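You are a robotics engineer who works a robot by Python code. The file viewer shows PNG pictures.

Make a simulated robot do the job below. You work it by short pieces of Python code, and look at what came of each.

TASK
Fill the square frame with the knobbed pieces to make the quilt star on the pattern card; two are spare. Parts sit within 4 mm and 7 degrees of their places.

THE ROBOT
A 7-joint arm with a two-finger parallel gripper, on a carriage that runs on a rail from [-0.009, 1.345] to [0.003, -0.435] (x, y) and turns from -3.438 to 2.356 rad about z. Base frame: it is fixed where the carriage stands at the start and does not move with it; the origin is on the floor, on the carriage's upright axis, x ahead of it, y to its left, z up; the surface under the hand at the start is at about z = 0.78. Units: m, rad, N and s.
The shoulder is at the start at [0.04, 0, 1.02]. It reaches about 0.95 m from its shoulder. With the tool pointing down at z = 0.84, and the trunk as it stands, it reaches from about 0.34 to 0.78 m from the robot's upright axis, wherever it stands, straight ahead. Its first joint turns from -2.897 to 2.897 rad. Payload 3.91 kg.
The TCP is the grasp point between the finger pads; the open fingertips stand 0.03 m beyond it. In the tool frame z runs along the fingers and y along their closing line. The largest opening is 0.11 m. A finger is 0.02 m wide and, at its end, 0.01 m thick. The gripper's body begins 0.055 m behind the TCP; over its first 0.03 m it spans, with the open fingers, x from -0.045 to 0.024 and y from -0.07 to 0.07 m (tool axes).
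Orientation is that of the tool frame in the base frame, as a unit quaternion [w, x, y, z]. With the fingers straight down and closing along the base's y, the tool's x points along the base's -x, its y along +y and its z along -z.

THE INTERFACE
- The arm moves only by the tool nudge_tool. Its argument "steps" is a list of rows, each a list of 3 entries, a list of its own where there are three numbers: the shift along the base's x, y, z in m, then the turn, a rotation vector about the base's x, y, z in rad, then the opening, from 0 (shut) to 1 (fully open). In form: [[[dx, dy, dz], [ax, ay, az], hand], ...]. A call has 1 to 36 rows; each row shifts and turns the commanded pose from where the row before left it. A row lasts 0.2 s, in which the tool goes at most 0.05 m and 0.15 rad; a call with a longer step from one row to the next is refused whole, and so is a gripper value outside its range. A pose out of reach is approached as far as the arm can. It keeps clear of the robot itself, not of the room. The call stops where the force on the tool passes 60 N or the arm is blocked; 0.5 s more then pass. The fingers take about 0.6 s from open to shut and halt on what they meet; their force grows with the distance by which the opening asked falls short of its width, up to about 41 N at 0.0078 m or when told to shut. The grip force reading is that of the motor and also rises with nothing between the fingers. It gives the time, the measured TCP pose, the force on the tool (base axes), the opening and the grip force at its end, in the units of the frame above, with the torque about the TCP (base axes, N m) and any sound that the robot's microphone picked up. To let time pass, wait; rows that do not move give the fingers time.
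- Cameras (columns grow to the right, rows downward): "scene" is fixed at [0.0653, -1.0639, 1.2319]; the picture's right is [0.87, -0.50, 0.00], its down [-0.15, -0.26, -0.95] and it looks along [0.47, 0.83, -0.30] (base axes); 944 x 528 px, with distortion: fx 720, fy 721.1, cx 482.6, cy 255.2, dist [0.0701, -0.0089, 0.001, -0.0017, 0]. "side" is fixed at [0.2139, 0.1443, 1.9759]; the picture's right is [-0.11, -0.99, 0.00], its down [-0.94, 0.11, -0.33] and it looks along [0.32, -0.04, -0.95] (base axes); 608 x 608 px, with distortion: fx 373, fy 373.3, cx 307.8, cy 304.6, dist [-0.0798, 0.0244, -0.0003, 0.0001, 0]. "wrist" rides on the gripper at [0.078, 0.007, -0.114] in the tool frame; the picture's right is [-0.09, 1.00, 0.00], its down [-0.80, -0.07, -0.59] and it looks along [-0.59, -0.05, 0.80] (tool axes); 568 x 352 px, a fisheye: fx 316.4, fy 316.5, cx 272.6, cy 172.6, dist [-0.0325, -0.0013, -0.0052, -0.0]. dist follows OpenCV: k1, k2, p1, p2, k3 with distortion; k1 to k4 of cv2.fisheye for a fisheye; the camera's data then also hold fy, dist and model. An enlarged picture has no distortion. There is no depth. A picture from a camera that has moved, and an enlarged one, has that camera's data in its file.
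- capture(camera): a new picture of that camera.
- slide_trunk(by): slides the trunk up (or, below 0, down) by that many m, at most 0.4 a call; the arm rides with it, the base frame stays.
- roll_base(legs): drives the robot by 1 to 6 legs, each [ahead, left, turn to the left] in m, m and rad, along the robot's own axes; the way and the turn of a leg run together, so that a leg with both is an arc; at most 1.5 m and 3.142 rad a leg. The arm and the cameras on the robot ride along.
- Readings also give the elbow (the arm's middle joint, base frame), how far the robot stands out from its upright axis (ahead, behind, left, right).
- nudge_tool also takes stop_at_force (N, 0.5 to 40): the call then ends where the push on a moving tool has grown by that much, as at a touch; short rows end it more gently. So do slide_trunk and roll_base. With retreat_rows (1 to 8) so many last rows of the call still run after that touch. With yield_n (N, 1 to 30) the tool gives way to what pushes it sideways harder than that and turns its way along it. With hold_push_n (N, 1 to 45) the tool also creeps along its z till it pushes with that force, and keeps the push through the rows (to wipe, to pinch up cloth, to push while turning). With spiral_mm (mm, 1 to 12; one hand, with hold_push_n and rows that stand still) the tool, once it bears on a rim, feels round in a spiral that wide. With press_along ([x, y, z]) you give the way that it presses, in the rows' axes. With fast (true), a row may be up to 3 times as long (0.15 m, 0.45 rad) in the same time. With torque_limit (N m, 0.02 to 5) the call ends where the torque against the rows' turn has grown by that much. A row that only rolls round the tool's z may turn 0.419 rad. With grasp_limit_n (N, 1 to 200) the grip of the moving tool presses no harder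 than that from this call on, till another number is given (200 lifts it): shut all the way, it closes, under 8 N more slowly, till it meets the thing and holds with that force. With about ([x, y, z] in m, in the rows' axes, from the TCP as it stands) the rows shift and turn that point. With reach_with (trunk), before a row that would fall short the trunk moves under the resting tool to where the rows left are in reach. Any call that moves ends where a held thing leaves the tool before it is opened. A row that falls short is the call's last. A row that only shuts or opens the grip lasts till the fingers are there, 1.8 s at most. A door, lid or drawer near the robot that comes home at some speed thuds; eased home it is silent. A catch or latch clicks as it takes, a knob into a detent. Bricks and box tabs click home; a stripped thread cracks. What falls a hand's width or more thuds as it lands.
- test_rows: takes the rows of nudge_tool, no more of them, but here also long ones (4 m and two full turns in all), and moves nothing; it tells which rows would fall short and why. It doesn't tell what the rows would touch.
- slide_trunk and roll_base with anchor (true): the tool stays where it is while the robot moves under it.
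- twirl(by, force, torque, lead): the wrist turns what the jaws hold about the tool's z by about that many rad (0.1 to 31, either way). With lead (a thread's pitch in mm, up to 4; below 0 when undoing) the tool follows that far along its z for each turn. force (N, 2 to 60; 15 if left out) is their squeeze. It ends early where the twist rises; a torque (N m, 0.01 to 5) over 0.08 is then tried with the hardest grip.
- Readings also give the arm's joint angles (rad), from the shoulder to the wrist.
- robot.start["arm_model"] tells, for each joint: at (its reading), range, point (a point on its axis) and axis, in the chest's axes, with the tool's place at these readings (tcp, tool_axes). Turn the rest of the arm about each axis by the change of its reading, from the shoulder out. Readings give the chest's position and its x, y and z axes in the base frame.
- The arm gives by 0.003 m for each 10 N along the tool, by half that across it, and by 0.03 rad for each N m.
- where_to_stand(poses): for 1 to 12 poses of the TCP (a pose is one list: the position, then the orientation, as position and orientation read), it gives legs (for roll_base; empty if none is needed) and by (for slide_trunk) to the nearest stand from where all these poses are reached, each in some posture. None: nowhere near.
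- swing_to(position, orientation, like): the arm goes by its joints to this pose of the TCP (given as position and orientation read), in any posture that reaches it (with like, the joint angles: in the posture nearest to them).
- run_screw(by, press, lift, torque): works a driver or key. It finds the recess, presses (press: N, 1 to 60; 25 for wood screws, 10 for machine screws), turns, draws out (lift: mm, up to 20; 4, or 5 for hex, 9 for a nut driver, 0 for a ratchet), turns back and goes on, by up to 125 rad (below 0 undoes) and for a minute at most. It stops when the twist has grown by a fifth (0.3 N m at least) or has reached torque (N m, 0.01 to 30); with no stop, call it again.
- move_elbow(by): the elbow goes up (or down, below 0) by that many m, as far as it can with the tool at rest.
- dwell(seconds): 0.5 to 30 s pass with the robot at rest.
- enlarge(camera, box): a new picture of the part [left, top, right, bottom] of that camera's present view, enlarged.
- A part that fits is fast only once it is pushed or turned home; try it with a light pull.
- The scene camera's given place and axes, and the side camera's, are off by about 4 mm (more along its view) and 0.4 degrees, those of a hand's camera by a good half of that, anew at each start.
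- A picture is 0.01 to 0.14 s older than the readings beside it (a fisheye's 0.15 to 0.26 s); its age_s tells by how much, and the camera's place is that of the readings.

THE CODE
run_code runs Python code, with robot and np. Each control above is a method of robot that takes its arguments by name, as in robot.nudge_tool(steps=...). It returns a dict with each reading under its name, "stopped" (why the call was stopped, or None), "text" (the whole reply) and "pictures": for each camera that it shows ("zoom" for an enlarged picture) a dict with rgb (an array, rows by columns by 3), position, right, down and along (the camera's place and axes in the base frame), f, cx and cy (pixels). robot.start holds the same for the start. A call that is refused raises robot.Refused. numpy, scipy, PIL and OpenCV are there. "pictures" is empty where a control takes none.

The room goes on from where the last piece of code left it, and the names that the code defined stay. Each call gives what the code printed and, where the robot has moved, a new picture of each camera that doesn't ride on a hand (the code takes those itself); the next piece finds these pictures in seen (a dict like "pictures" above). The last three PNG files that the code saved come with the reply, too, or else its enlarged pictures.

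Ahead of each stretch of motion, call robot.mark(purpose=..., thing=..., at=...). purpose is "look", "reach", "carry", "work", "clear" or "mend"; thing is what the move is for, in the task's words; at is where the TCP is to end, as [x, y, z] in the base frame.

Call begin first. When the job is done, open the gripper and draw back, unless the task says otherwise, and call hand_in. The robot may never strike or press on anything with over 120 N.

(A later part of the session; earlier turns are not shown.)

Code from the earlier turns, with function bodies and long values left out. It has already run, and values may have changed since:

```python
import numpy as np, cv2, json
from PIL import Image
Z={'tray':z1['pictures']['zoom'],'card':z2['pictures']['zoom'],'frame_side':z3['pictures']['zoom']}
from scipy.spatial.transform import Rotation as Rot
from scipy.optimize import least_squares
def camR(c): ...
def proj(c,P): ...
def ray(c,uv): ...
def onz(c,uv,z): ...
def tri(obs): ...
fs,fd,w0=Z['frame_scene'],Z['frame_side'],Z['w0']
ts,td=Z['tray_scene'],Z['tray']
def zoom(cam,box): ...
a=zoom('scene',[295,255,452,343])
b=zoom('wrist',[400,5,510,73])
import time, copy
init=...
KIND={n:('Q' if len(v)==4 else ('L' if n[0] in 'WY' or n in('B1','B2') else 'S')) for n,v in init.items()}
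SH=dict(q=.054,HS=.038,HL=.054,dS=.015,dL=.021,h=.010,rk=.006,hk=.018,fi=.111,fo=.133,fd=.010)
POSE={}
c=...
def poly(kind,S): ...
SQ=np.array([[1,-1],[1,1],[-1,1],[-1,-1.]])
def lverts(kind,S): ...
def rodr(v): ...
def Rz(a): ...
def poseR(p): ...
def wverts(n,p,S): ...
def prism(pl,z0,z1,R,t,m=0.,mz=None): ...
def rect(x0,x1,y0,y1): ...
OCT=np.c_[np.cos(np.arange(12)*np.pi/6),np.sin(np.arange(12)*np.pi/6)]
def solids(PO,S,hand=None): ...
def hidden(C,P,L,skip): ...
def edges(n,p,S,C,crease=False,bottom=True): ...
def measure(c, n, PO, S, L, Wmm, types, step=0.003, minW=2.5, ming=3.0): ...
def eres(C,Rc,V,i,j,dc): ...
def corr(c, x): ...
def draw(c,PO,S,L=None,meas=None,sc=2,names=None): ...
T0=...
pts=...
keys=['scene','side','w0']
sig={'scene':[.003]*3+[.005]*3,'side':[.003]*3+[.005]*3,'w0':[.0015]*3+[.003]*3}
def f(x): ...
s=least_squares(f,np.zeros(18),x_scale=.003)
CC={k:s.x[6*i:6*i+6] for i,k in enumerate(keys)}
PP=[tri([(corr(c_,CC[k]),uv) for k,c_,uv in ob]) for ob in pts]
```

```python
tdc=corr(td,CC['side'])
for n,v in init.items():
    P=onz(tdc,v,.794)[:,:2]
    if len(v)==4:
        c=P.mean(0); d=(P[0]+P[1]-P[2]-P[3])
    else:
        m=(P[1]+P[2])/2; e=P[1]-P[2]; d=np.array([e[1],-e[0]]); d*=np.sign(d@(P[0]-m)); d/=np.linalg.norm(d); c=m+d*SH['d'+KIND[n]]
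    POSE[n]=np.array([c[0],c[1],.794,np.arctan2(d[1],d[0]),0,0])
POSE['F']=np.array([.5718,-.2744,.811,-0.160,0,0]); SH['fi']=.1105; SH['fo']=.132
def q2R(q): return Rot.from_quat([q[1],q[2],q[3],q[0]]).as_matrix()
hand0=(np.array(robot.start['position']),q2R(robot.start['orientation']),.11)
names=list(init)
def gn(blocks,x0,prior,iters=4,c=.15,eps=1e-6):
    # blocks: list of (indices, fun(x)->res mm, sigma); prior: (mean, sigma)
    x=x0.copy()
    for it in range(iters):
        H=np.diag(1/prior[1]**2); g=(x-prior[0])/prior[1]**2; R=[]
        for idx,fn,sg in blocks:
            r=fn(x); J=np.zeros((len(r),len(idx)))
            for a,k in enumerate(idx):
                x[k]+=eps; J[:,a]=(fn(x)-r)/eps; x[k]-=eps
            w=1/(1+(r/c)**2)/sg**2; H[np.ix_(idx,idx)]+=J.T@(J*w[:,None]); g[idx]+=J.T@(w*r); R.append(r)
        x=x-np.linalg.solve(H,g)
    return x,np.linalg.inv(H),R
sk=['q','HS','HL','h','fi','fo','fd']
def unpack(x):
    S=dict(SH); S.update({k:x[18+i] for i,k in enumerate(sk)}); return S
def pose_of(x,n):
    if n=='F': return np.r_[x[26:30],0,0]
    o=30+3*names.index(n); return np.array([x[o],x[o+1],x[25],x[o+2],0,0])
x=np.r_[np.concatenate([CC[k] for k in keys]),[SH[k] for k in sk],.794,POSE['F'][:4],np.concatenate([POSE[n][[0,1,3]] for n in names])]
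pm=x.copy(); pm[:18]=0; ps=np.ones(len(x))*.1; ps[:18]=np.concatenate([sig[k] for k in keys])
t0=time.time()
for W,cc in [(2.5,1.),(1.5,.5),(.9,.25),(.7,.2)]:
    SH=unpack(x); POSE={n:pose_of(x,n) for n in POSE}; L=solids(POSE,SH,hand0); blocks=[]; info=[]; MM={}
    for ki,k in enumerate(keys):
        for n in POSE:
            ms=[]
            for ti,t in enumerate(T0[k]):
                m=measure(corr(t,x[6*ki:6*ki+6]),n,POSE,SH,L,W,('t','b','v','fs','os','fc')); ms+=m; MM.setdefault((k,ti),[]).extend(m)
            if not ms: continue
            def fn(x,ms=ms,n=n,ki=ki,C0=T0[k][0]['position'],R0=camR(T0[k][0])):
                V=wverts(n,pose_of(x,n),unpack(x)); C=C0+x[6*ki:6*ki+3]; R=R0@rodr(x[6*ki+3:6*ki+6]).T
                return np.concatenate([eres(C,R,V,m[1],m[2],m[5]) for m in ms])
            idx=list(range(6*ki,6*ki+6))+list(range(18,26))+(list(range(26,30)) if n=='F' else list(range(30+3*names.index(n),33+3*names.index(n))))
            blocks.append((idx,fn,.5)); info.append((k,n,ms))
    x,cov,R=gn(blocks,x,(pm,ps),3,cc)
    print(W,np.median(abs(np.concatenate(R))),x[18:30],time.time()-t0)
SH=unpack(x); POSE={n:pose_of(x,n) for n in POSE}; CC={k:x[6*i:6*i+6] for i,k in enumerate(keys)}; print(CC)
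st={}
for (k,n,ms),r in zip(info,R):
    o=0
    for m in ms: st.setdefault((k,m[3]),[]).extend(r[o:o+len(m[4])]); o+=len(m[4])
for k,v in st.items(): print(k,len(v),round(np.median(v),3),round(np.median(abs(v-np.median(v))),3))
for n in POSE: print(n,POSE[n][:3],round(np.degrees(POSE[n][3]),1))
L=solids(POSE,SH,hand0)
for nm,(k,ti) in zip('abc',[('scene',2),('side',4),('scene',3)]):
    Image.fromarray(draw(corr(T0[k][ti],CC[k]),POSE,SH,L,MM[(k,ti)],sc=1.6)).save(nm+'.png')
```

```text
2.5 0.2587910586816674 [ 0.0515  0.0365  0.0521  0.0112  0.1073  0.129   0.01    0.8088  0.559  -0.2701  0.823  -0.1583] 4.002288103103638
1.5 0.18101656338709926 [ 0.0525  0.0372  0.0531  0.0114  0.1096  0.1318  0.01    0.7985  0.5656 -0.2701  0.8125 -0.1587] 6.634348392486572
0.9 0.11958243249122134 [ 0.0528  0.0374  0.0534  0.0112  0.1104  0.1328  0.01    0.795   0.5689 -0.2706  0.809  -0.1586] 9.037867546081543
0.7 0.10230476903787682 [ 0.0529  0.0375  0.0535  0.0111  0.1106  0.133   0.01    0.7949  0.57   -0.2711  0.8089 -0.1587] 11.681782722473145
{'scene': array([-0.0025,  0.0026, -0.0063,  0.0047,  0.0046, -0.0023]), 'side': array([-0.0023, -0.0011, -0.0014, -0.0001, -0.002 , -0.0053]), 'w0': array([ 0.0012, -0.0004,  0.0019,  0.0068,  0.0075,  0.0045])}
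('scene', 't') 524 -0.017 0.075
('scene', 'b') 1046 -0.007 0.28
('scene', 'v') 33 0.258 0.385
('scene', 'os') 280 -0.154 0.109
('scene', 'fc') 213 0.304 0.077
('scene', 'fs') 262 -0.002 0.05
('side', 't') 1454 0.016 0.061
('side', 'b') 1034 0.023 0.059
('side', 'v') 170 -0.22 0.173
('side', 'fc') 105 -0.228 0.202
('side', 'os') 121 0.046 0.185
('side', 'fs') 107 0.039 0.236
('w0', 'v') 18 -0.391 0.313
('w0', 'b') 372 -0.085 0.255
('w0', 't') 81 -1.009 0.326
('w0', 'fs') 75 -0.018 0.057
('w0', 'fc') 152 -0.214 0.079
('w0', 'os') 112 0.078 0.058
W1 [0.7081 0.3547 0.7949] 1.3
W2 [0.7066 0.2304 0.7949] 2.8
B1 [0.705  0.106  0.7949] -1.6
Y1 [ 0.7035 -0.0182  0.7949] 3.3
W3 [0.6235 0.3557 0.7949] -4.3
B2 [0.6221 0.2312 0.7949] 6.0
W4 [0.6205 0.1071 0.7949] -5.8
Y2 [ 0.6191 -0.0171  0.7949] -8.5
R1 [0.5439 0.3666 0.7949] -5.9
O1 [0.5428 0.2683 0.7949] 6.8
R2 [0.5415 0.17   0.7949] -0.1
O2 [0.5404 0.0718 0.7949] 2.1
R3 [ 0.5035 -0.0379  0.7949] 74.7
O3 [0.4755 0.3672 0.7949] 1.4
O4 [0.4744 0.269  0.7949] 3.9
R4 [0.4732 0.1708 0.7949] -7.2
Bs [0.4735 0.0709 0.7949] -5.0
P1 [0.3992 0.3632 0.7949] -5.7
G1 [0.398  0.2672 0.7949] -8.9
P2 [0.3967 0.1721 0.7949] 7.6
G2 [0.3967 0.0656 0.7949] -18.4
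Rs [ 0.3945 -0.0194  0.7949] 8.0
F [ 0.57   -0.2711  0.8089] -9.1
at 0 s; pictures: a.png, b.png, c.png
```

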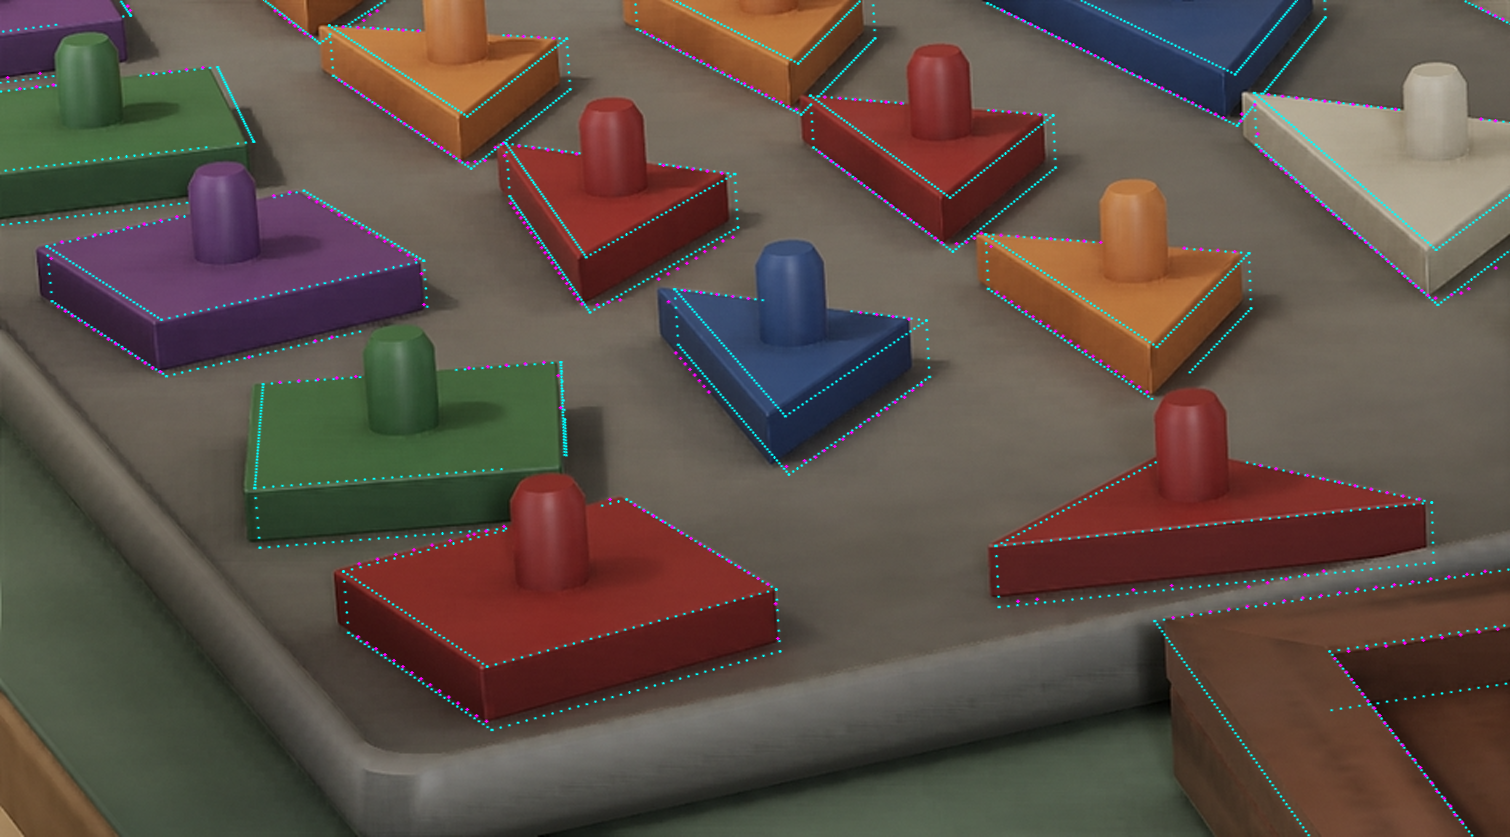

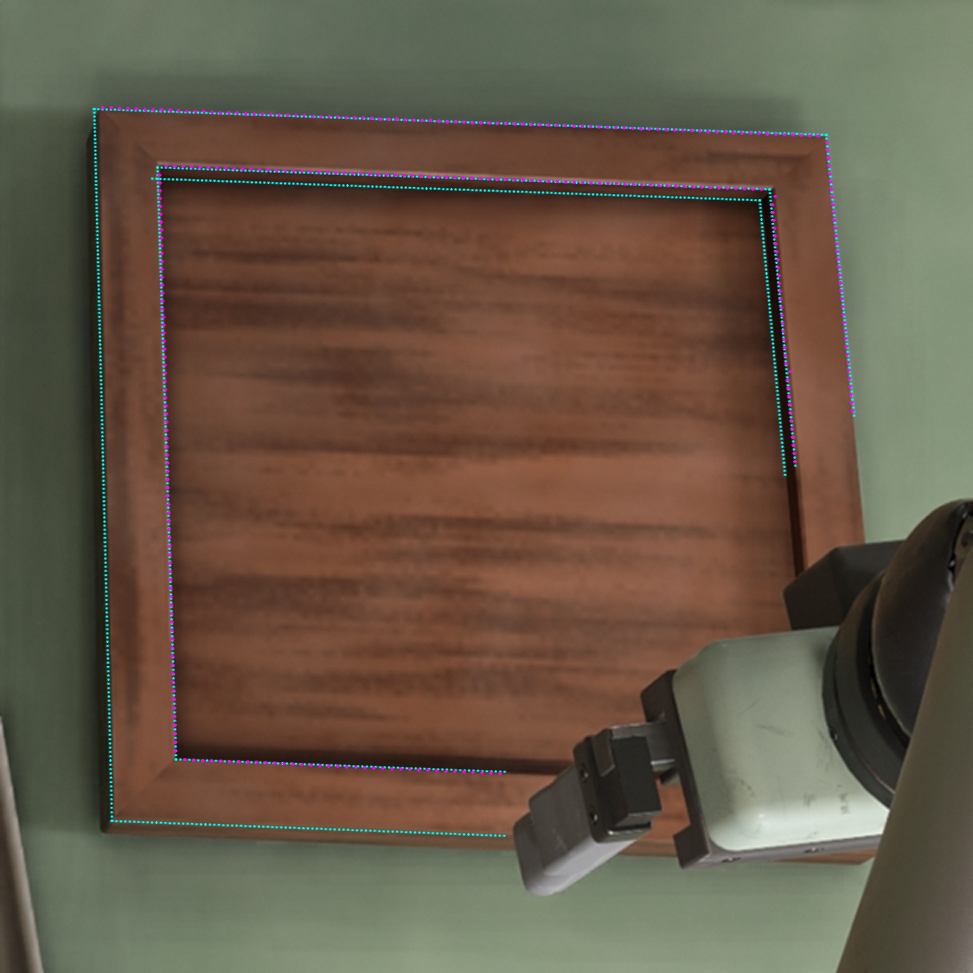

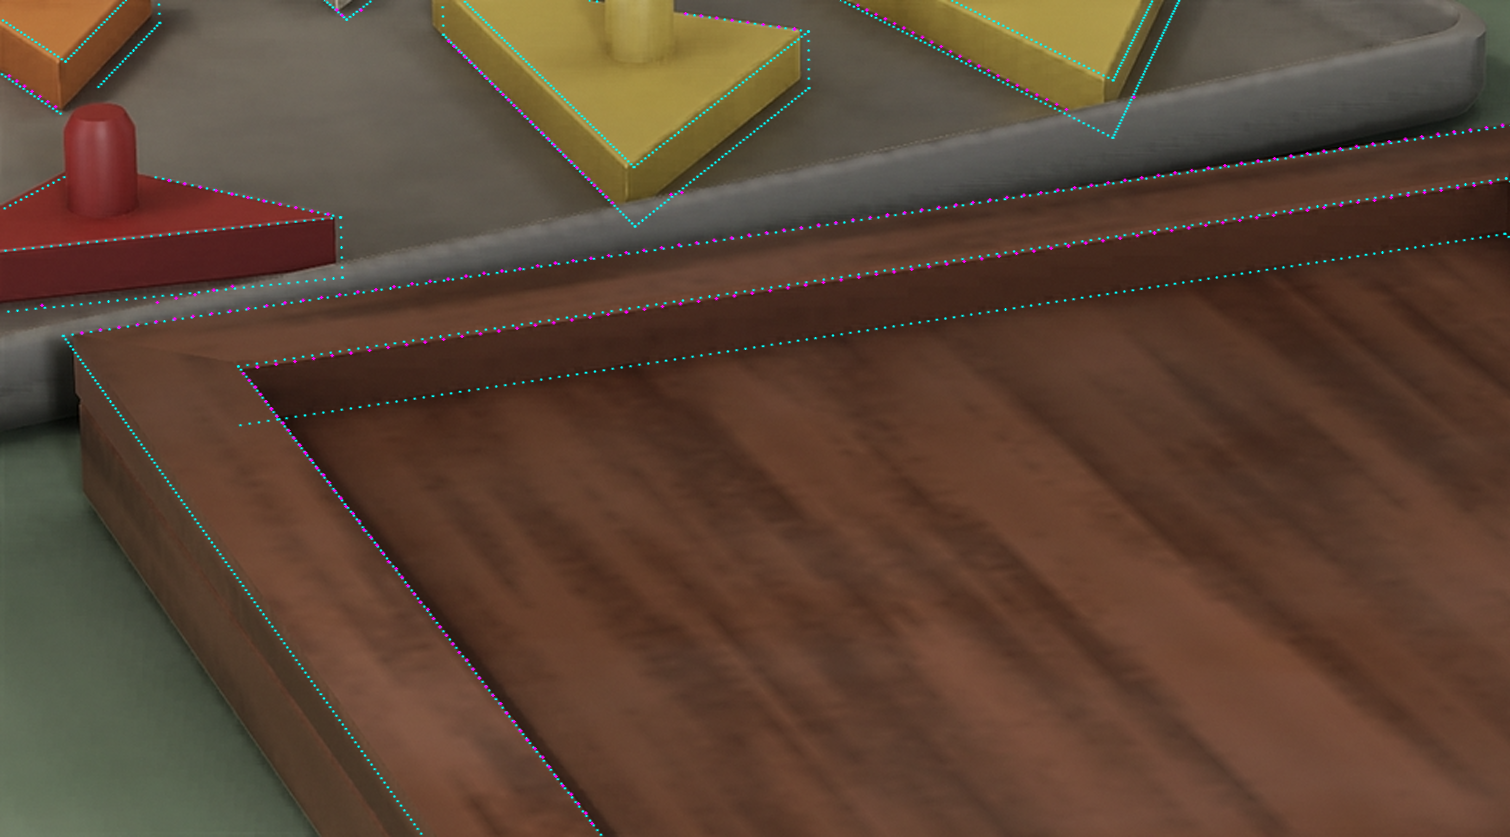

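```python
def fit0(x,sched,types=('t','b','v','fs','os')):
    global SH,POSE,MM,CC
    for W,cc in sched:
        SH=unpack(x); POSE={n:pose_of(x,n) for n in POSE}; L=solids(POSE,SH,hand0); blocks=[]; info=[]; MM={}
        for ki,k in enumerate(keys):
            for n in POSE:
                ms=[]
                for ti,t in enumerate(T0[k]):
                    m=measure(corr(t,x[6*ki:6*ki+6]),n,POSE,SH,L,W,types); ms+=m; MM.setdefault((k,ti),[]).extend(m)
                if not ms: continue
                def fn(x,ms=ms,n=n,ki=ki,C0=T0[k][0]['position'],R0=camR(T0[k][0])):
                    V=wverts(n,pose_of(x,n),unpack(x)); C=C0+x[6*ki:6*ki+3]; R=R0@rodr(x[6*ki+3:6*ki+6]).T
                    return np.concatenate([eres(C,R,V,m[1],m[2],m[5]) for m in ms])
                idx=list(range(6*ki,6*ki+6))+list(range(18,26))+(list(range(26,30)) if n=='F' else list(range(30+3*names.index(n),33+3*names.index(n))))
                blocks.append((idx,fn,max(.5,cc*3))); info.append((k,n,ms))
        x,cov,R=gn(blocks,x,(pm,ps),3,cc)
        print(W,round(np.median(abs(np.concatenate(R))),3),x[18:30]*1000)
    SH=unpack(x); POSE={n:pose_of(x,n) for n in POSE}; CC={k:x[6*i:6*i+6] for i,k in enumerate(keys)}; print(CC)
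    st={}
    for (k,n,ms),r in zip(info,R):
        o=0
        for m in ms: st.setdefault((k,m[3]),[]).extend(r[o:o+len(m[4])]); o+=len(m[4])
    for k,v in st.items(): print(k,len(v),round(np.median(v),3),round(np.median(abs(v-np.median(v))),3))
    print('sd',np.sqrt(np.diag(cov))[18:30]*1000)
    return x
x[21]=pm[21]=.010; ps[21]=1e-5
x=fit0(x,[(3.5,1.5),(3.,1.),(2,.6),(1.2,.3),(.8,.2),(.7,.15)])
for n in POSE: print(n,POSE[n][:3],round(np.degrees(POSE[n][3]),1))
L=solids(POSE,SH,hand0)
for nm,(k,ti) in zip('abc',[('scene',2),('w0',1),('scene',3)]):
    cc_=corr(T0[k][ti],CC[k]); im=draw(cc_,POSE,SH,L,MM[(k,ti)],sc=1.6)
    for n in names:
        for zz,rr in ((0,.006),(.020,.0045)):
            for u in (proj(cc_,np.c_[OCT*rr,np.ones(12)*zz]+POSE[n][:3])+.5)*1.6-.5:
                if abs(u).max()<5000: cv2.circle(im,(int(u[0]),int(u[1])),1,(255,255,0),-1)
    Image.fromarray(im).save(nm+'.png')
```

```text
3.5 0.177 [  53.1949   37.2777   53.4621    9.9998  111.2137  132.4662   10.      796.4081  572.6912 -272.863   810.5391 -157.7972]
3.0 0.141 [  53.2945   37.232    53.4646    9.9992  111.3124  132.2006   10.      796.881   571.7879 -273.5556  811.0419 -157.3068]
2 0.096 [  53.4039   37.4062   53.6415    9.9976  111.3441  132.4425   10.      796.171   571.9343 -273.5558  810.2269 -157.2566]
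1.2 0.076 [  53.6864   37.6257   53.8478    9.9924  111.6751  132.9382   10.      794.3447  572.9249 -273.5492  808.4078 -157.121 ]
0.8 0.066 [  54.0068   37.7713   54.0402    9.9872  112.0655  133.4102   10.      792.6122  574.2336 -273.5961  806.7488 -157.1894]
0.7 0.061 [  54.1687   37.8325   54.1292    9.9857  112.2903  133.5985   10.      791.9651  575.0736 -273.4735  806.1591 -157.506 ]
{'scene': array([-0.0035, -0.0076, -0.0035,  0.0034,  0.0052, -0.0028]), 'side': array([-0.0021,  0.0027,  0.0038, -0.003 , -0.002 , -0.0013]), 'w0': array([ 0.0014,  0.0012, -0.0001, -0.001 ,  0.0009,  0.0018])}
('scene', 't') 648 0.181 0.067
('scene', 'b') 1579 0.043 0.04
('scene', 'v') 134 -0.096 0.063
('scene', 'os') 279 0.008 0.021
('scene', 'fs') 266 -0.02 0.045
('side', 't') 1481 -0.03 0.044
('side', 'b') 1034 -0.011 0.08
('side', 'v') 170 0.017 0.098
('side', 'os') 123 0.005 0.129
('side', 'fs') 110 0.039 0.132
('w0', 't') 219 0.052 0.085
('w0', 'v') 49 -0.072 0.057
('w0', 'b') 527 0.023 0.048
('w0', 'fs') 75 -0.009 0.035
('w0', 'os') 124 0.006 0.024
sd [  0.1408   0.0969   0.1345   0.0098   0.2722   0.3102 100.       1.7144   1.4851   1.3967   1.6834   1.9108]
W1 [0.71   0.3585 0.792 ] 1.6
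W2 [0.7092 0.2333 0.792 ] 3.1
B1 [0.7082 0.1081 0.792 ] -1.4
Y1 [ 0.7075 -0.0172  0.792 ] 3.6
W3 [0.6251 0.3592 0.792 ] -3.9
B2 [0.6242 0.2337 0.792 ] 6.3
W4 [0.6233 0.1089 0.792 ] -5.5
Y2 [ 0.6225 -0.0163  0.792 ] -8.3
R1 [0.545  0.3697 0.792 ] -5.6
O1 [0.5443 0.2708 0.792 ] 7.1
R2 [0.5436 0.1719 0.792 ] 0.2
O2 [0.543  0.0729 0.792 ] 2.4
R3 [ 0.5063 -0.0377  0.792 ] 74.9
O3 [0.4763 0.3701 0.792 ] 1.7
O4 [0.4756 0.2712 0.792 ] 4.2
R4 [0.4749 0.1725 0.792 ] -7.0
Bs [0.4742 0.0734 0.792 ] -5.0
P1 [0.3991 0.3645 0.792 ] -5.5
G1 [0.3985 0.2686 0.792 ] -8.9
P2 [0.3978 0.1728 0.792 ] 7.9
G2 [0.3978 0.0658 0.792 ] -18.3
Rs [ 0.3965 -0.0191  0.792 ] 8.4
F [ 0.5751 -0.2735  0.8062] -9.0
at 0 s; pictures: a.png, b.png, c.png
```

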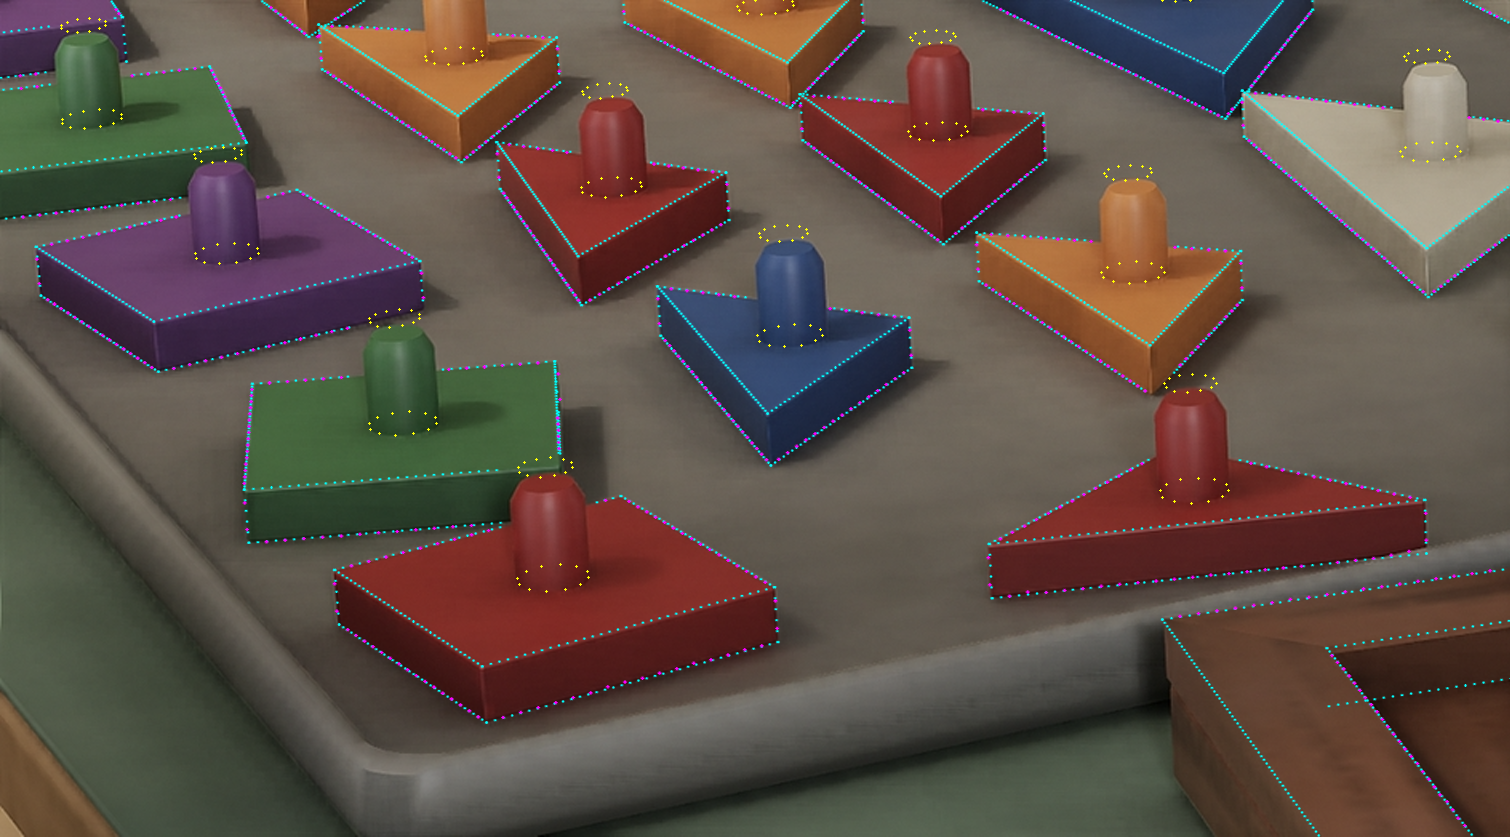

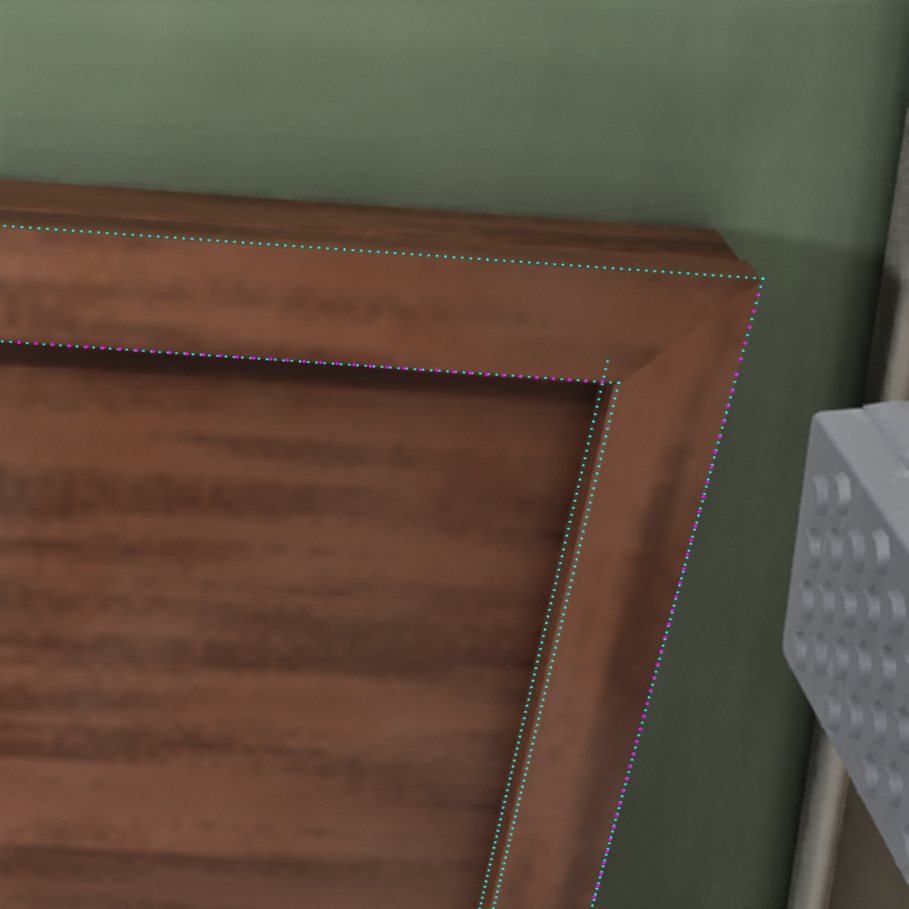

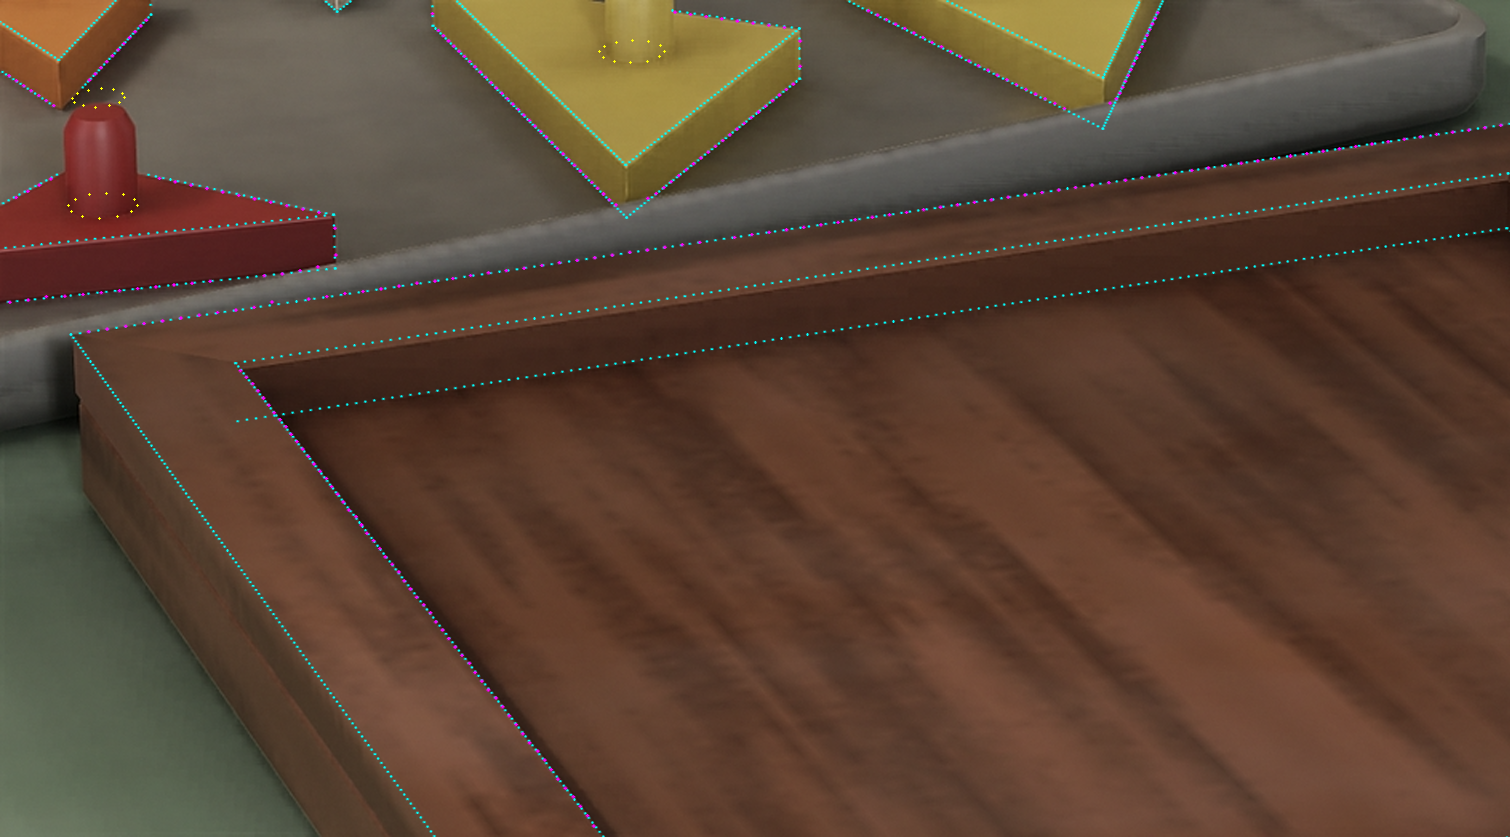

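```python
ps[21]=1e-3
x=fit0(x,[(1.6,.6),(1.3,.4),(.8,.2),(.7,.15)],('t','b','v','fs','os','fc'))
L=solids(POSE,SH,hand0)
for nm,(k,ti) in zip('abc',[('scene',6),('scene',5),('scene',3)]):
    cc_=corr(T0[k][ti],CC[k]); im=draw(cc_,POSE,SH,L,MM[(k,ti)],sc=1.4)
    Image.fromarray(im).save(nm+'.png')
print(robot.test_rows(steps=[[[.707-.3904,.357+.2428,.826-1.0687],[0,0,0],.3]])['text'])
print(robot.test_rows(steps=[[[.643-.3904,-.369+.2428,.84-1.0687],[0,0,0],.3],[[0,0,.05],[0,0,0],.3],[[.064,.6,0],[0,0,0],.3],[[0,0,-.065],[0,0,0],.3]])['text'])
```

```text
1.6 0.067 [  53.5206   37.5454   53.737     9.5896  110.547   132.7291   10.      796.9889  570.939  -273.871   810.6479 -156.7858]
1.3 0.063 [  53.585    37.5682   53.7353    9.5653  110.5044  132.6989   10.      796.8931  570.6821 -273.9109  810.558  -156.6311]
0.8 0.054 [  53.7195   37.5747   53.7035    9.5306  110.4787  132.6171   10.      796.9878  570.4356 -274.2875  810.7845 -156.4394]
0.7 0.052 [  53.7743   37.5784   53.6954    9.5194  110.5097  132.61     10.      796.9802  570.5283 -274.5667  810.8582 -156.4118]
{'scene': array([-0.0011, -0.0005, -0.0032,  0.0036,  0.0054, -0.0017]), 'side': array([ 0.0019,  0.0002, -0.002 , -0.0057,  0.0021, -0.0014]), 'w0': array([-0.0002,  0.0001,  0.0013, -0.0026,  0.0006,  0.0025])}
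('scene', 't') 634 0.009 0.029
('scene', 'b') 1560 0.007 0.037
('scene', 'v') 133 0.006 0.055
('scene', 'os') 280 -0.087 0.026
('scene', 'fc') 213 0.494 0.139
('scene', 'fs') 265 -0.033 0.045
('side', 't') 1466 -0.019 0.039
('side', 'b') 1007 -0.004 0.077
('side', 'v') 170 0.127 0.099
('side', 'fc') 106 -0.013 0.031
('side', 'os') 122 0.007 0.072
('side', 'fs') 107 -0.074 0.135
('w0', 't') 216 -0.026 0.085
('w0', 'v') 49 0.01 0.05
('w0', 'b') 523 0.005 0.041
('w0', 'fs') 75 -0.004 0.041
('w0', 'fc') 174 -0.005 0.025
('w0', 'os') 123 0.158 0.031
sd [  0.1486   0.1025   0.1438   0.0429   0.287    0.3461 100.       1.827    1.5257   1.383    1.8004   1.9047]
would fall short: row 1 (row 1: the arm is stretched; short by 0.013 m and 0.0 rad; no clear posture reaches the last pose from here; it does with the tool turned by [0.367, -0.367, 0.0] rad about the base axes; with reach_with the robot looks for a place from which the rows are in reach)
every row is in reach
at 0 s; pictures: scene, side, a.png, b.png, c.png
```

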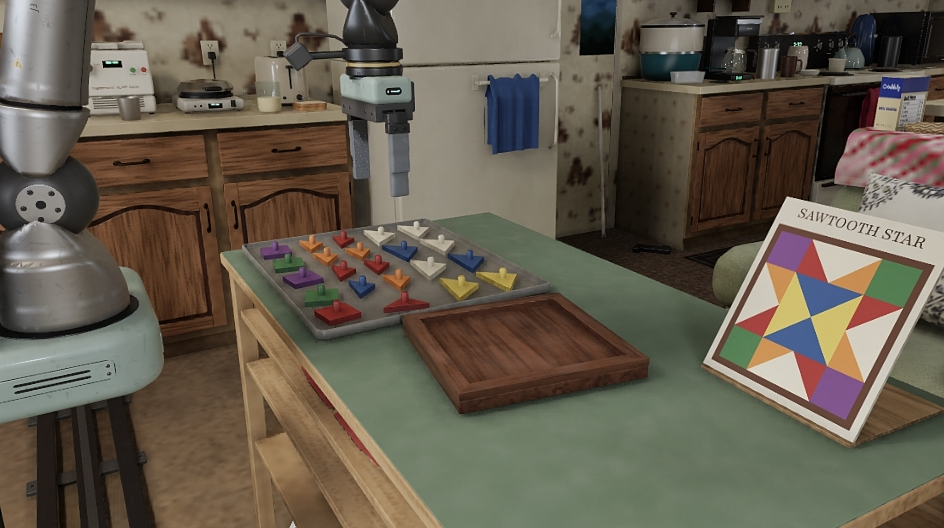

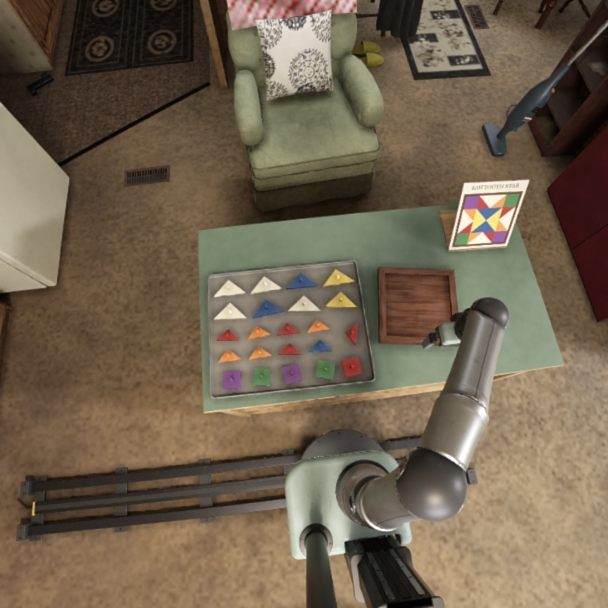

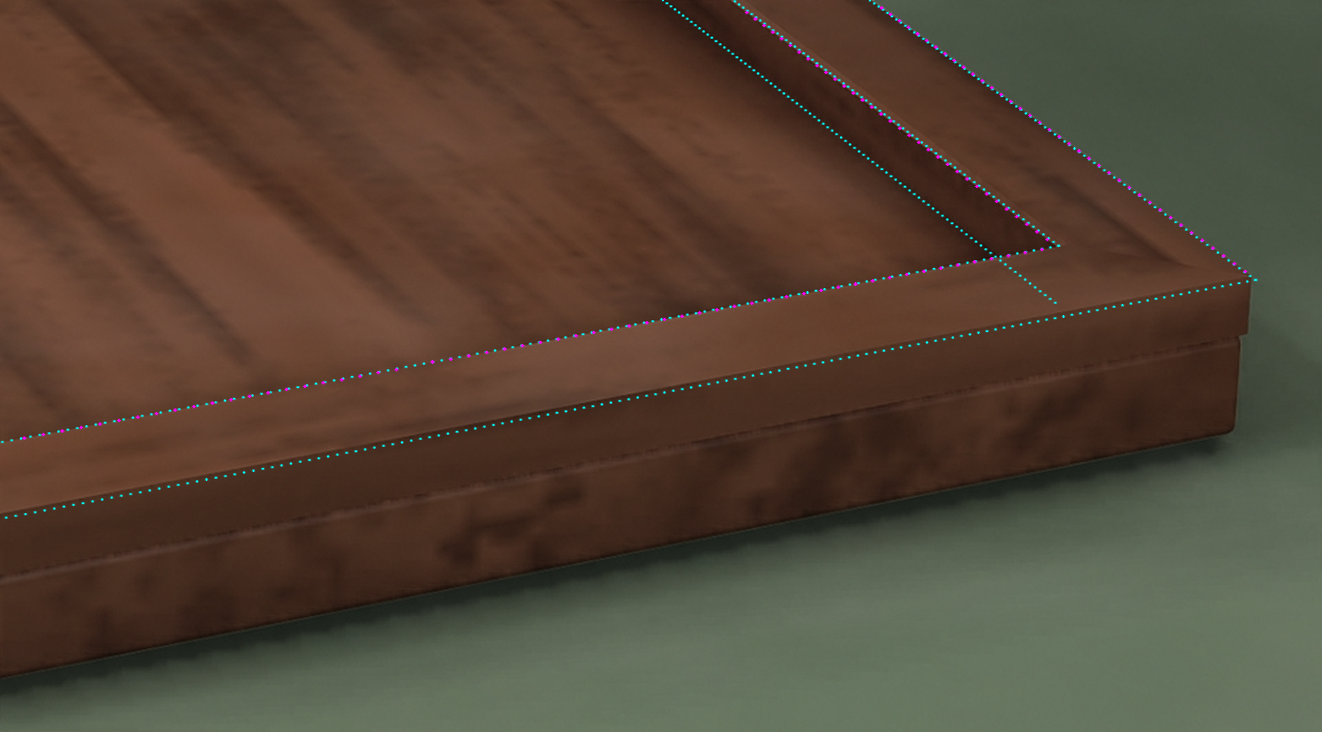

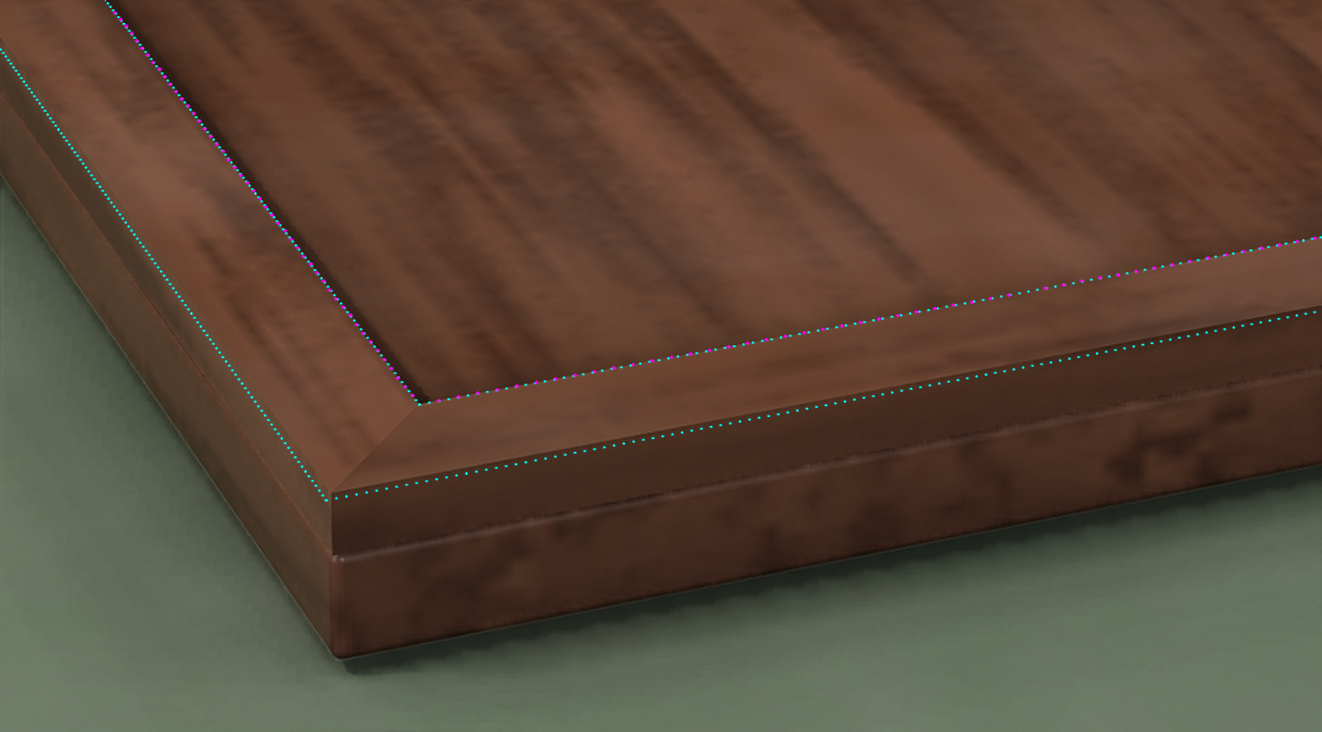

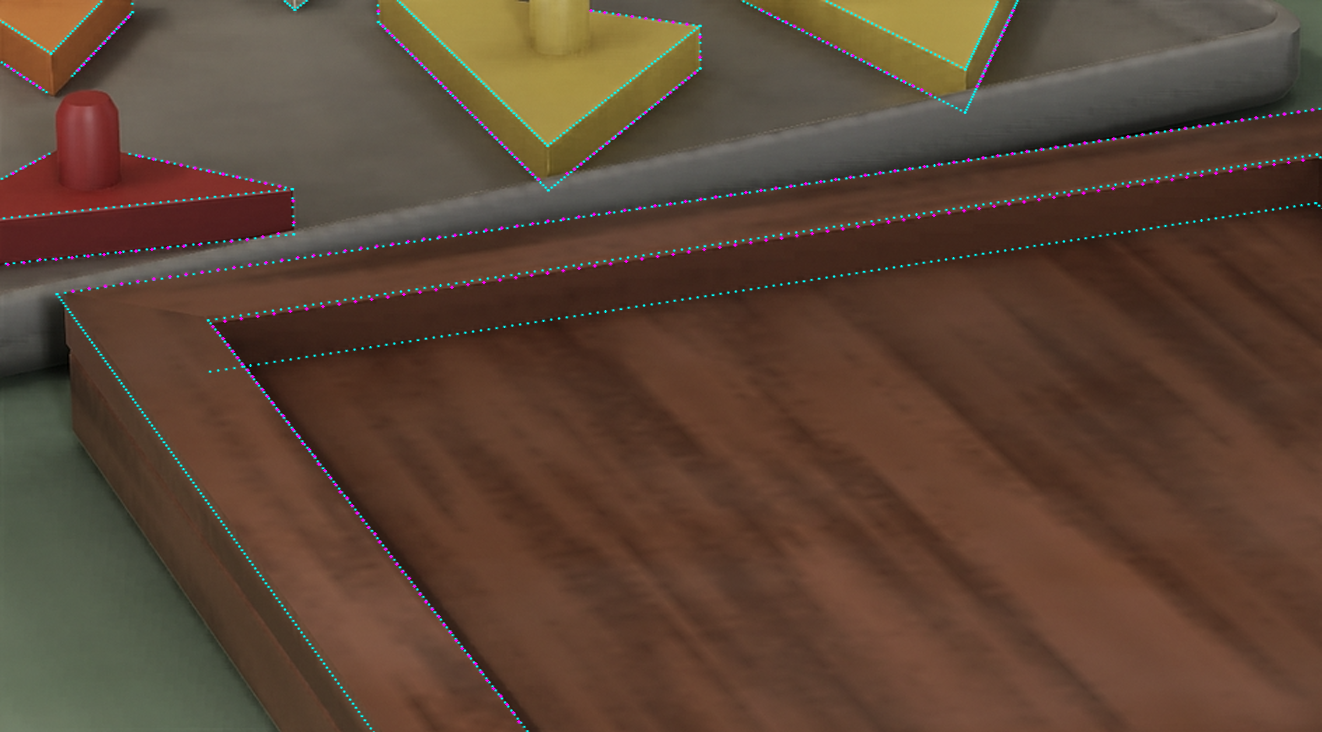

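```python
SH.update(cw=.0015,cz=.0015)
def poly(kind,S):
    if kind=='Q': a=S['q']/2; return np.array([[a,-a],[a,a],[-a,a],[-a,-a]])
    H=S['H'+kind]; d=H*0.41421356; return np.array([[H-d,0],[-d,H],[-d,-H]])
def lverts(kind,S):
    if kind=='F':
        o=np.ones(4); return np.r_[np.c_[SQ*S['fi'],-S['cz']*o],np.c_[SQ*S['fo'],0*o],np.c_[SQ*S['fi'],-S['fd']*o],np.c_[SQ*(S['fi']+S['cw']),0*o]]
    p=poly(kind,S); n=len(p); V=np.zeros((2*n+2,3)); V[:n,:2]=p; V[n:2*n,:2]=p; V[n:2*n,2]=-S['h']; V[-2,2]=.002; V[-1,2]=S['hk']-.004
    return V
_edges=edges
def edges(n,p,S,C,crease=False,bottom=True):
    if n!='F': return _edges(n,p,S,C,crease,bottom)
    V=wverts(n,p,S); E=[]
    for i in range(4):
        j=(i+1)%4; e=V[j]-V[i]; o=np.array([e[1],-e[0],0]); o/=np.linalg.norm(o)
        a=o@(C-V[i]); hz=C[2]-V[i][2]
        if a<0: E.append((i,j,'fc')); E.append((8+i,8+j,'fb'))
        elif hz/a>1.0: E.append((i,j,'fs'))
        else: E.append((12+i,12+j,'fs'))
        E.append((4+i,4+j,'oc' if o@(C-V[4+i])>0 else 'os'))
    return V,E
_solids=solids
def solids(PO,S,hand=None):
    L=_solids({k:v for k,v in PO.items() if k!='F'},S,hand)
    if 'F' in PO:
        p=PO['F']
        for k in range(4): L.append(('F',prism(rect(S['fi'],S['fo'],-S['fo'],S['fo']),-.028,-S['cz'],poseR(p)@Rz(k*np.pi/2),p[:3],0,0)))
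    return L
for n in names:
    if KIND[n]!='Q':
        dd=SH['H'+KIND[n]]*.41421356-SH['d'+KIND[n]]; o=30+3*names.index(n); x[o]+=dd*np.cos(x[o+2]); x[o+1]+=dd*np.sin(x[o+2])
def unpack(x):
    S=dict(SH); S.update({k:x[18+i] for i,k in enumerate(sk)}); S['cw']=S['cz']; return S
sk[6]='cz'; x[24]=pm[24]=.0012
x=fit0(x,[(1.6,.6),(1.3,.4),(.8,.2),(.7,.15)],('t','b','v','fs','os','fc','oc'))
L=solids(POSE,SH,hand0)
fb=[]
for t in T0['scene'][3:]:
    c_=corr(t,CC['scene'])
    for m in measure(c_,'F',POSE,SH,L,2.,('fb',),ming=1.): fb.append((m[1],round(np.median(eres(c_['position'],camR(c_),wverts('F',POSE['F'],SH),m[1],m[2],m[5])),2)))
print(fb)
for nm,(k,ti) in zip('ab',[('scene',6),('scene',4)]):
    cc_=corr(T0[k][ti],CC[k]); Image.fromarray(np.clip(draw(cc_,POSE,SH,L,None,sc=1.4)*1.8,0,255).astype(np.uint8)).save(nm+'.png')
# rectified card
src=np.float32([[561,89],[826,164],[679,453],[440,332]]); Hc=cv2.getPerspectiveTransform(src,np.float32([[30,30],[430,30],[430,430],[30,430]]))
Image.fromarray(cv2.warpPerspective(Z['card']['rgb'],Hc,(460,460))).save('c.png')
```

```text
1.6 0.065 [  53.5605   37.5644   53.7554    9.5834  110.5778  132.2633    0.9316  797.0237  570.813  -273.2396  811.1757 -156.726 ]
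1.3 0.053 [  53.6293   37.5947   53.7614    9.5645  110.5597  132.1731    1.0123  796.9419  570.7001 -273.1196  811.1302 -156.701 ]
0.8 0.045 [  53.7733   37.6148   53.754     9.5329  110.5203  132.0885    1.0551  797.0236  570.5636 -273.1879  811.247  -156.5725]
0.7 0.043 [  53.8326   37.6224   53.7567    9.5217  110.5291  132.0814    1.0688  797.0595  570.6811 -273.2681  811.295  -156.5902]
{'scene': array([-0.002 ,  0.0002, -0.0033,  0.0038,  0.005 , -0.0019]), 'side': array([ 0.0018, -0.0017, -0.0006, -0.003 ,  0.0024, -0.0007]), 'w0': array([ 0.0001,  0.0004,  0.001 , -0.0004,  0.0014,  0.0031])}
('scene', 't') 628 0.005 0.029
('scene', 'b') 1562 0.005 0.036
('scene', 'v') 133 0.016 0.062
('scene', 'os') 280 0.028 0.027
('scene', 'fc') 214 0.001 0.023
('scene', 'fs') 263 0.012 0.04
('scene', 'oc') 235 0.032 0.047
('side', 't') 1465 -0.019 0.038
('side', 'b') 1010 -0.005 0.078
('side', 'v') 170 0.119 0.098
('side', 'fc') 106 0.003 0.031
('side', 'os') 122 -0.021 0.074
('side', 'fs') 107 0.042 0.134
('side', 'oc') 113 -0.051 0.039
('w0', 't') 212 -0.017 0.05
('w0', 'v') 48 0.038 0.043
('w0', 'b') 525 0.007 0.037
('w0', 'fs') 75 -0.073 0.041
('w0', 'oc') 56 -0.285 0.513
('w0', 'fc') 171 0.003 0.025
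('w0', 'os') 124 -0.004 0.031
sd [0.1486 0.1025 0.1438 0.0429 0.2865 0.3416 0.0468 1.8262 1.5151 1.3774 1.799  1.8965]
[(9, np.float64(0.21)), (8, np.float64(-0.0)), (9, np.float64(0.59)), (8, np.float64(-0.02))]
at 0 s; pictures: a.png, b.png, c.png
```

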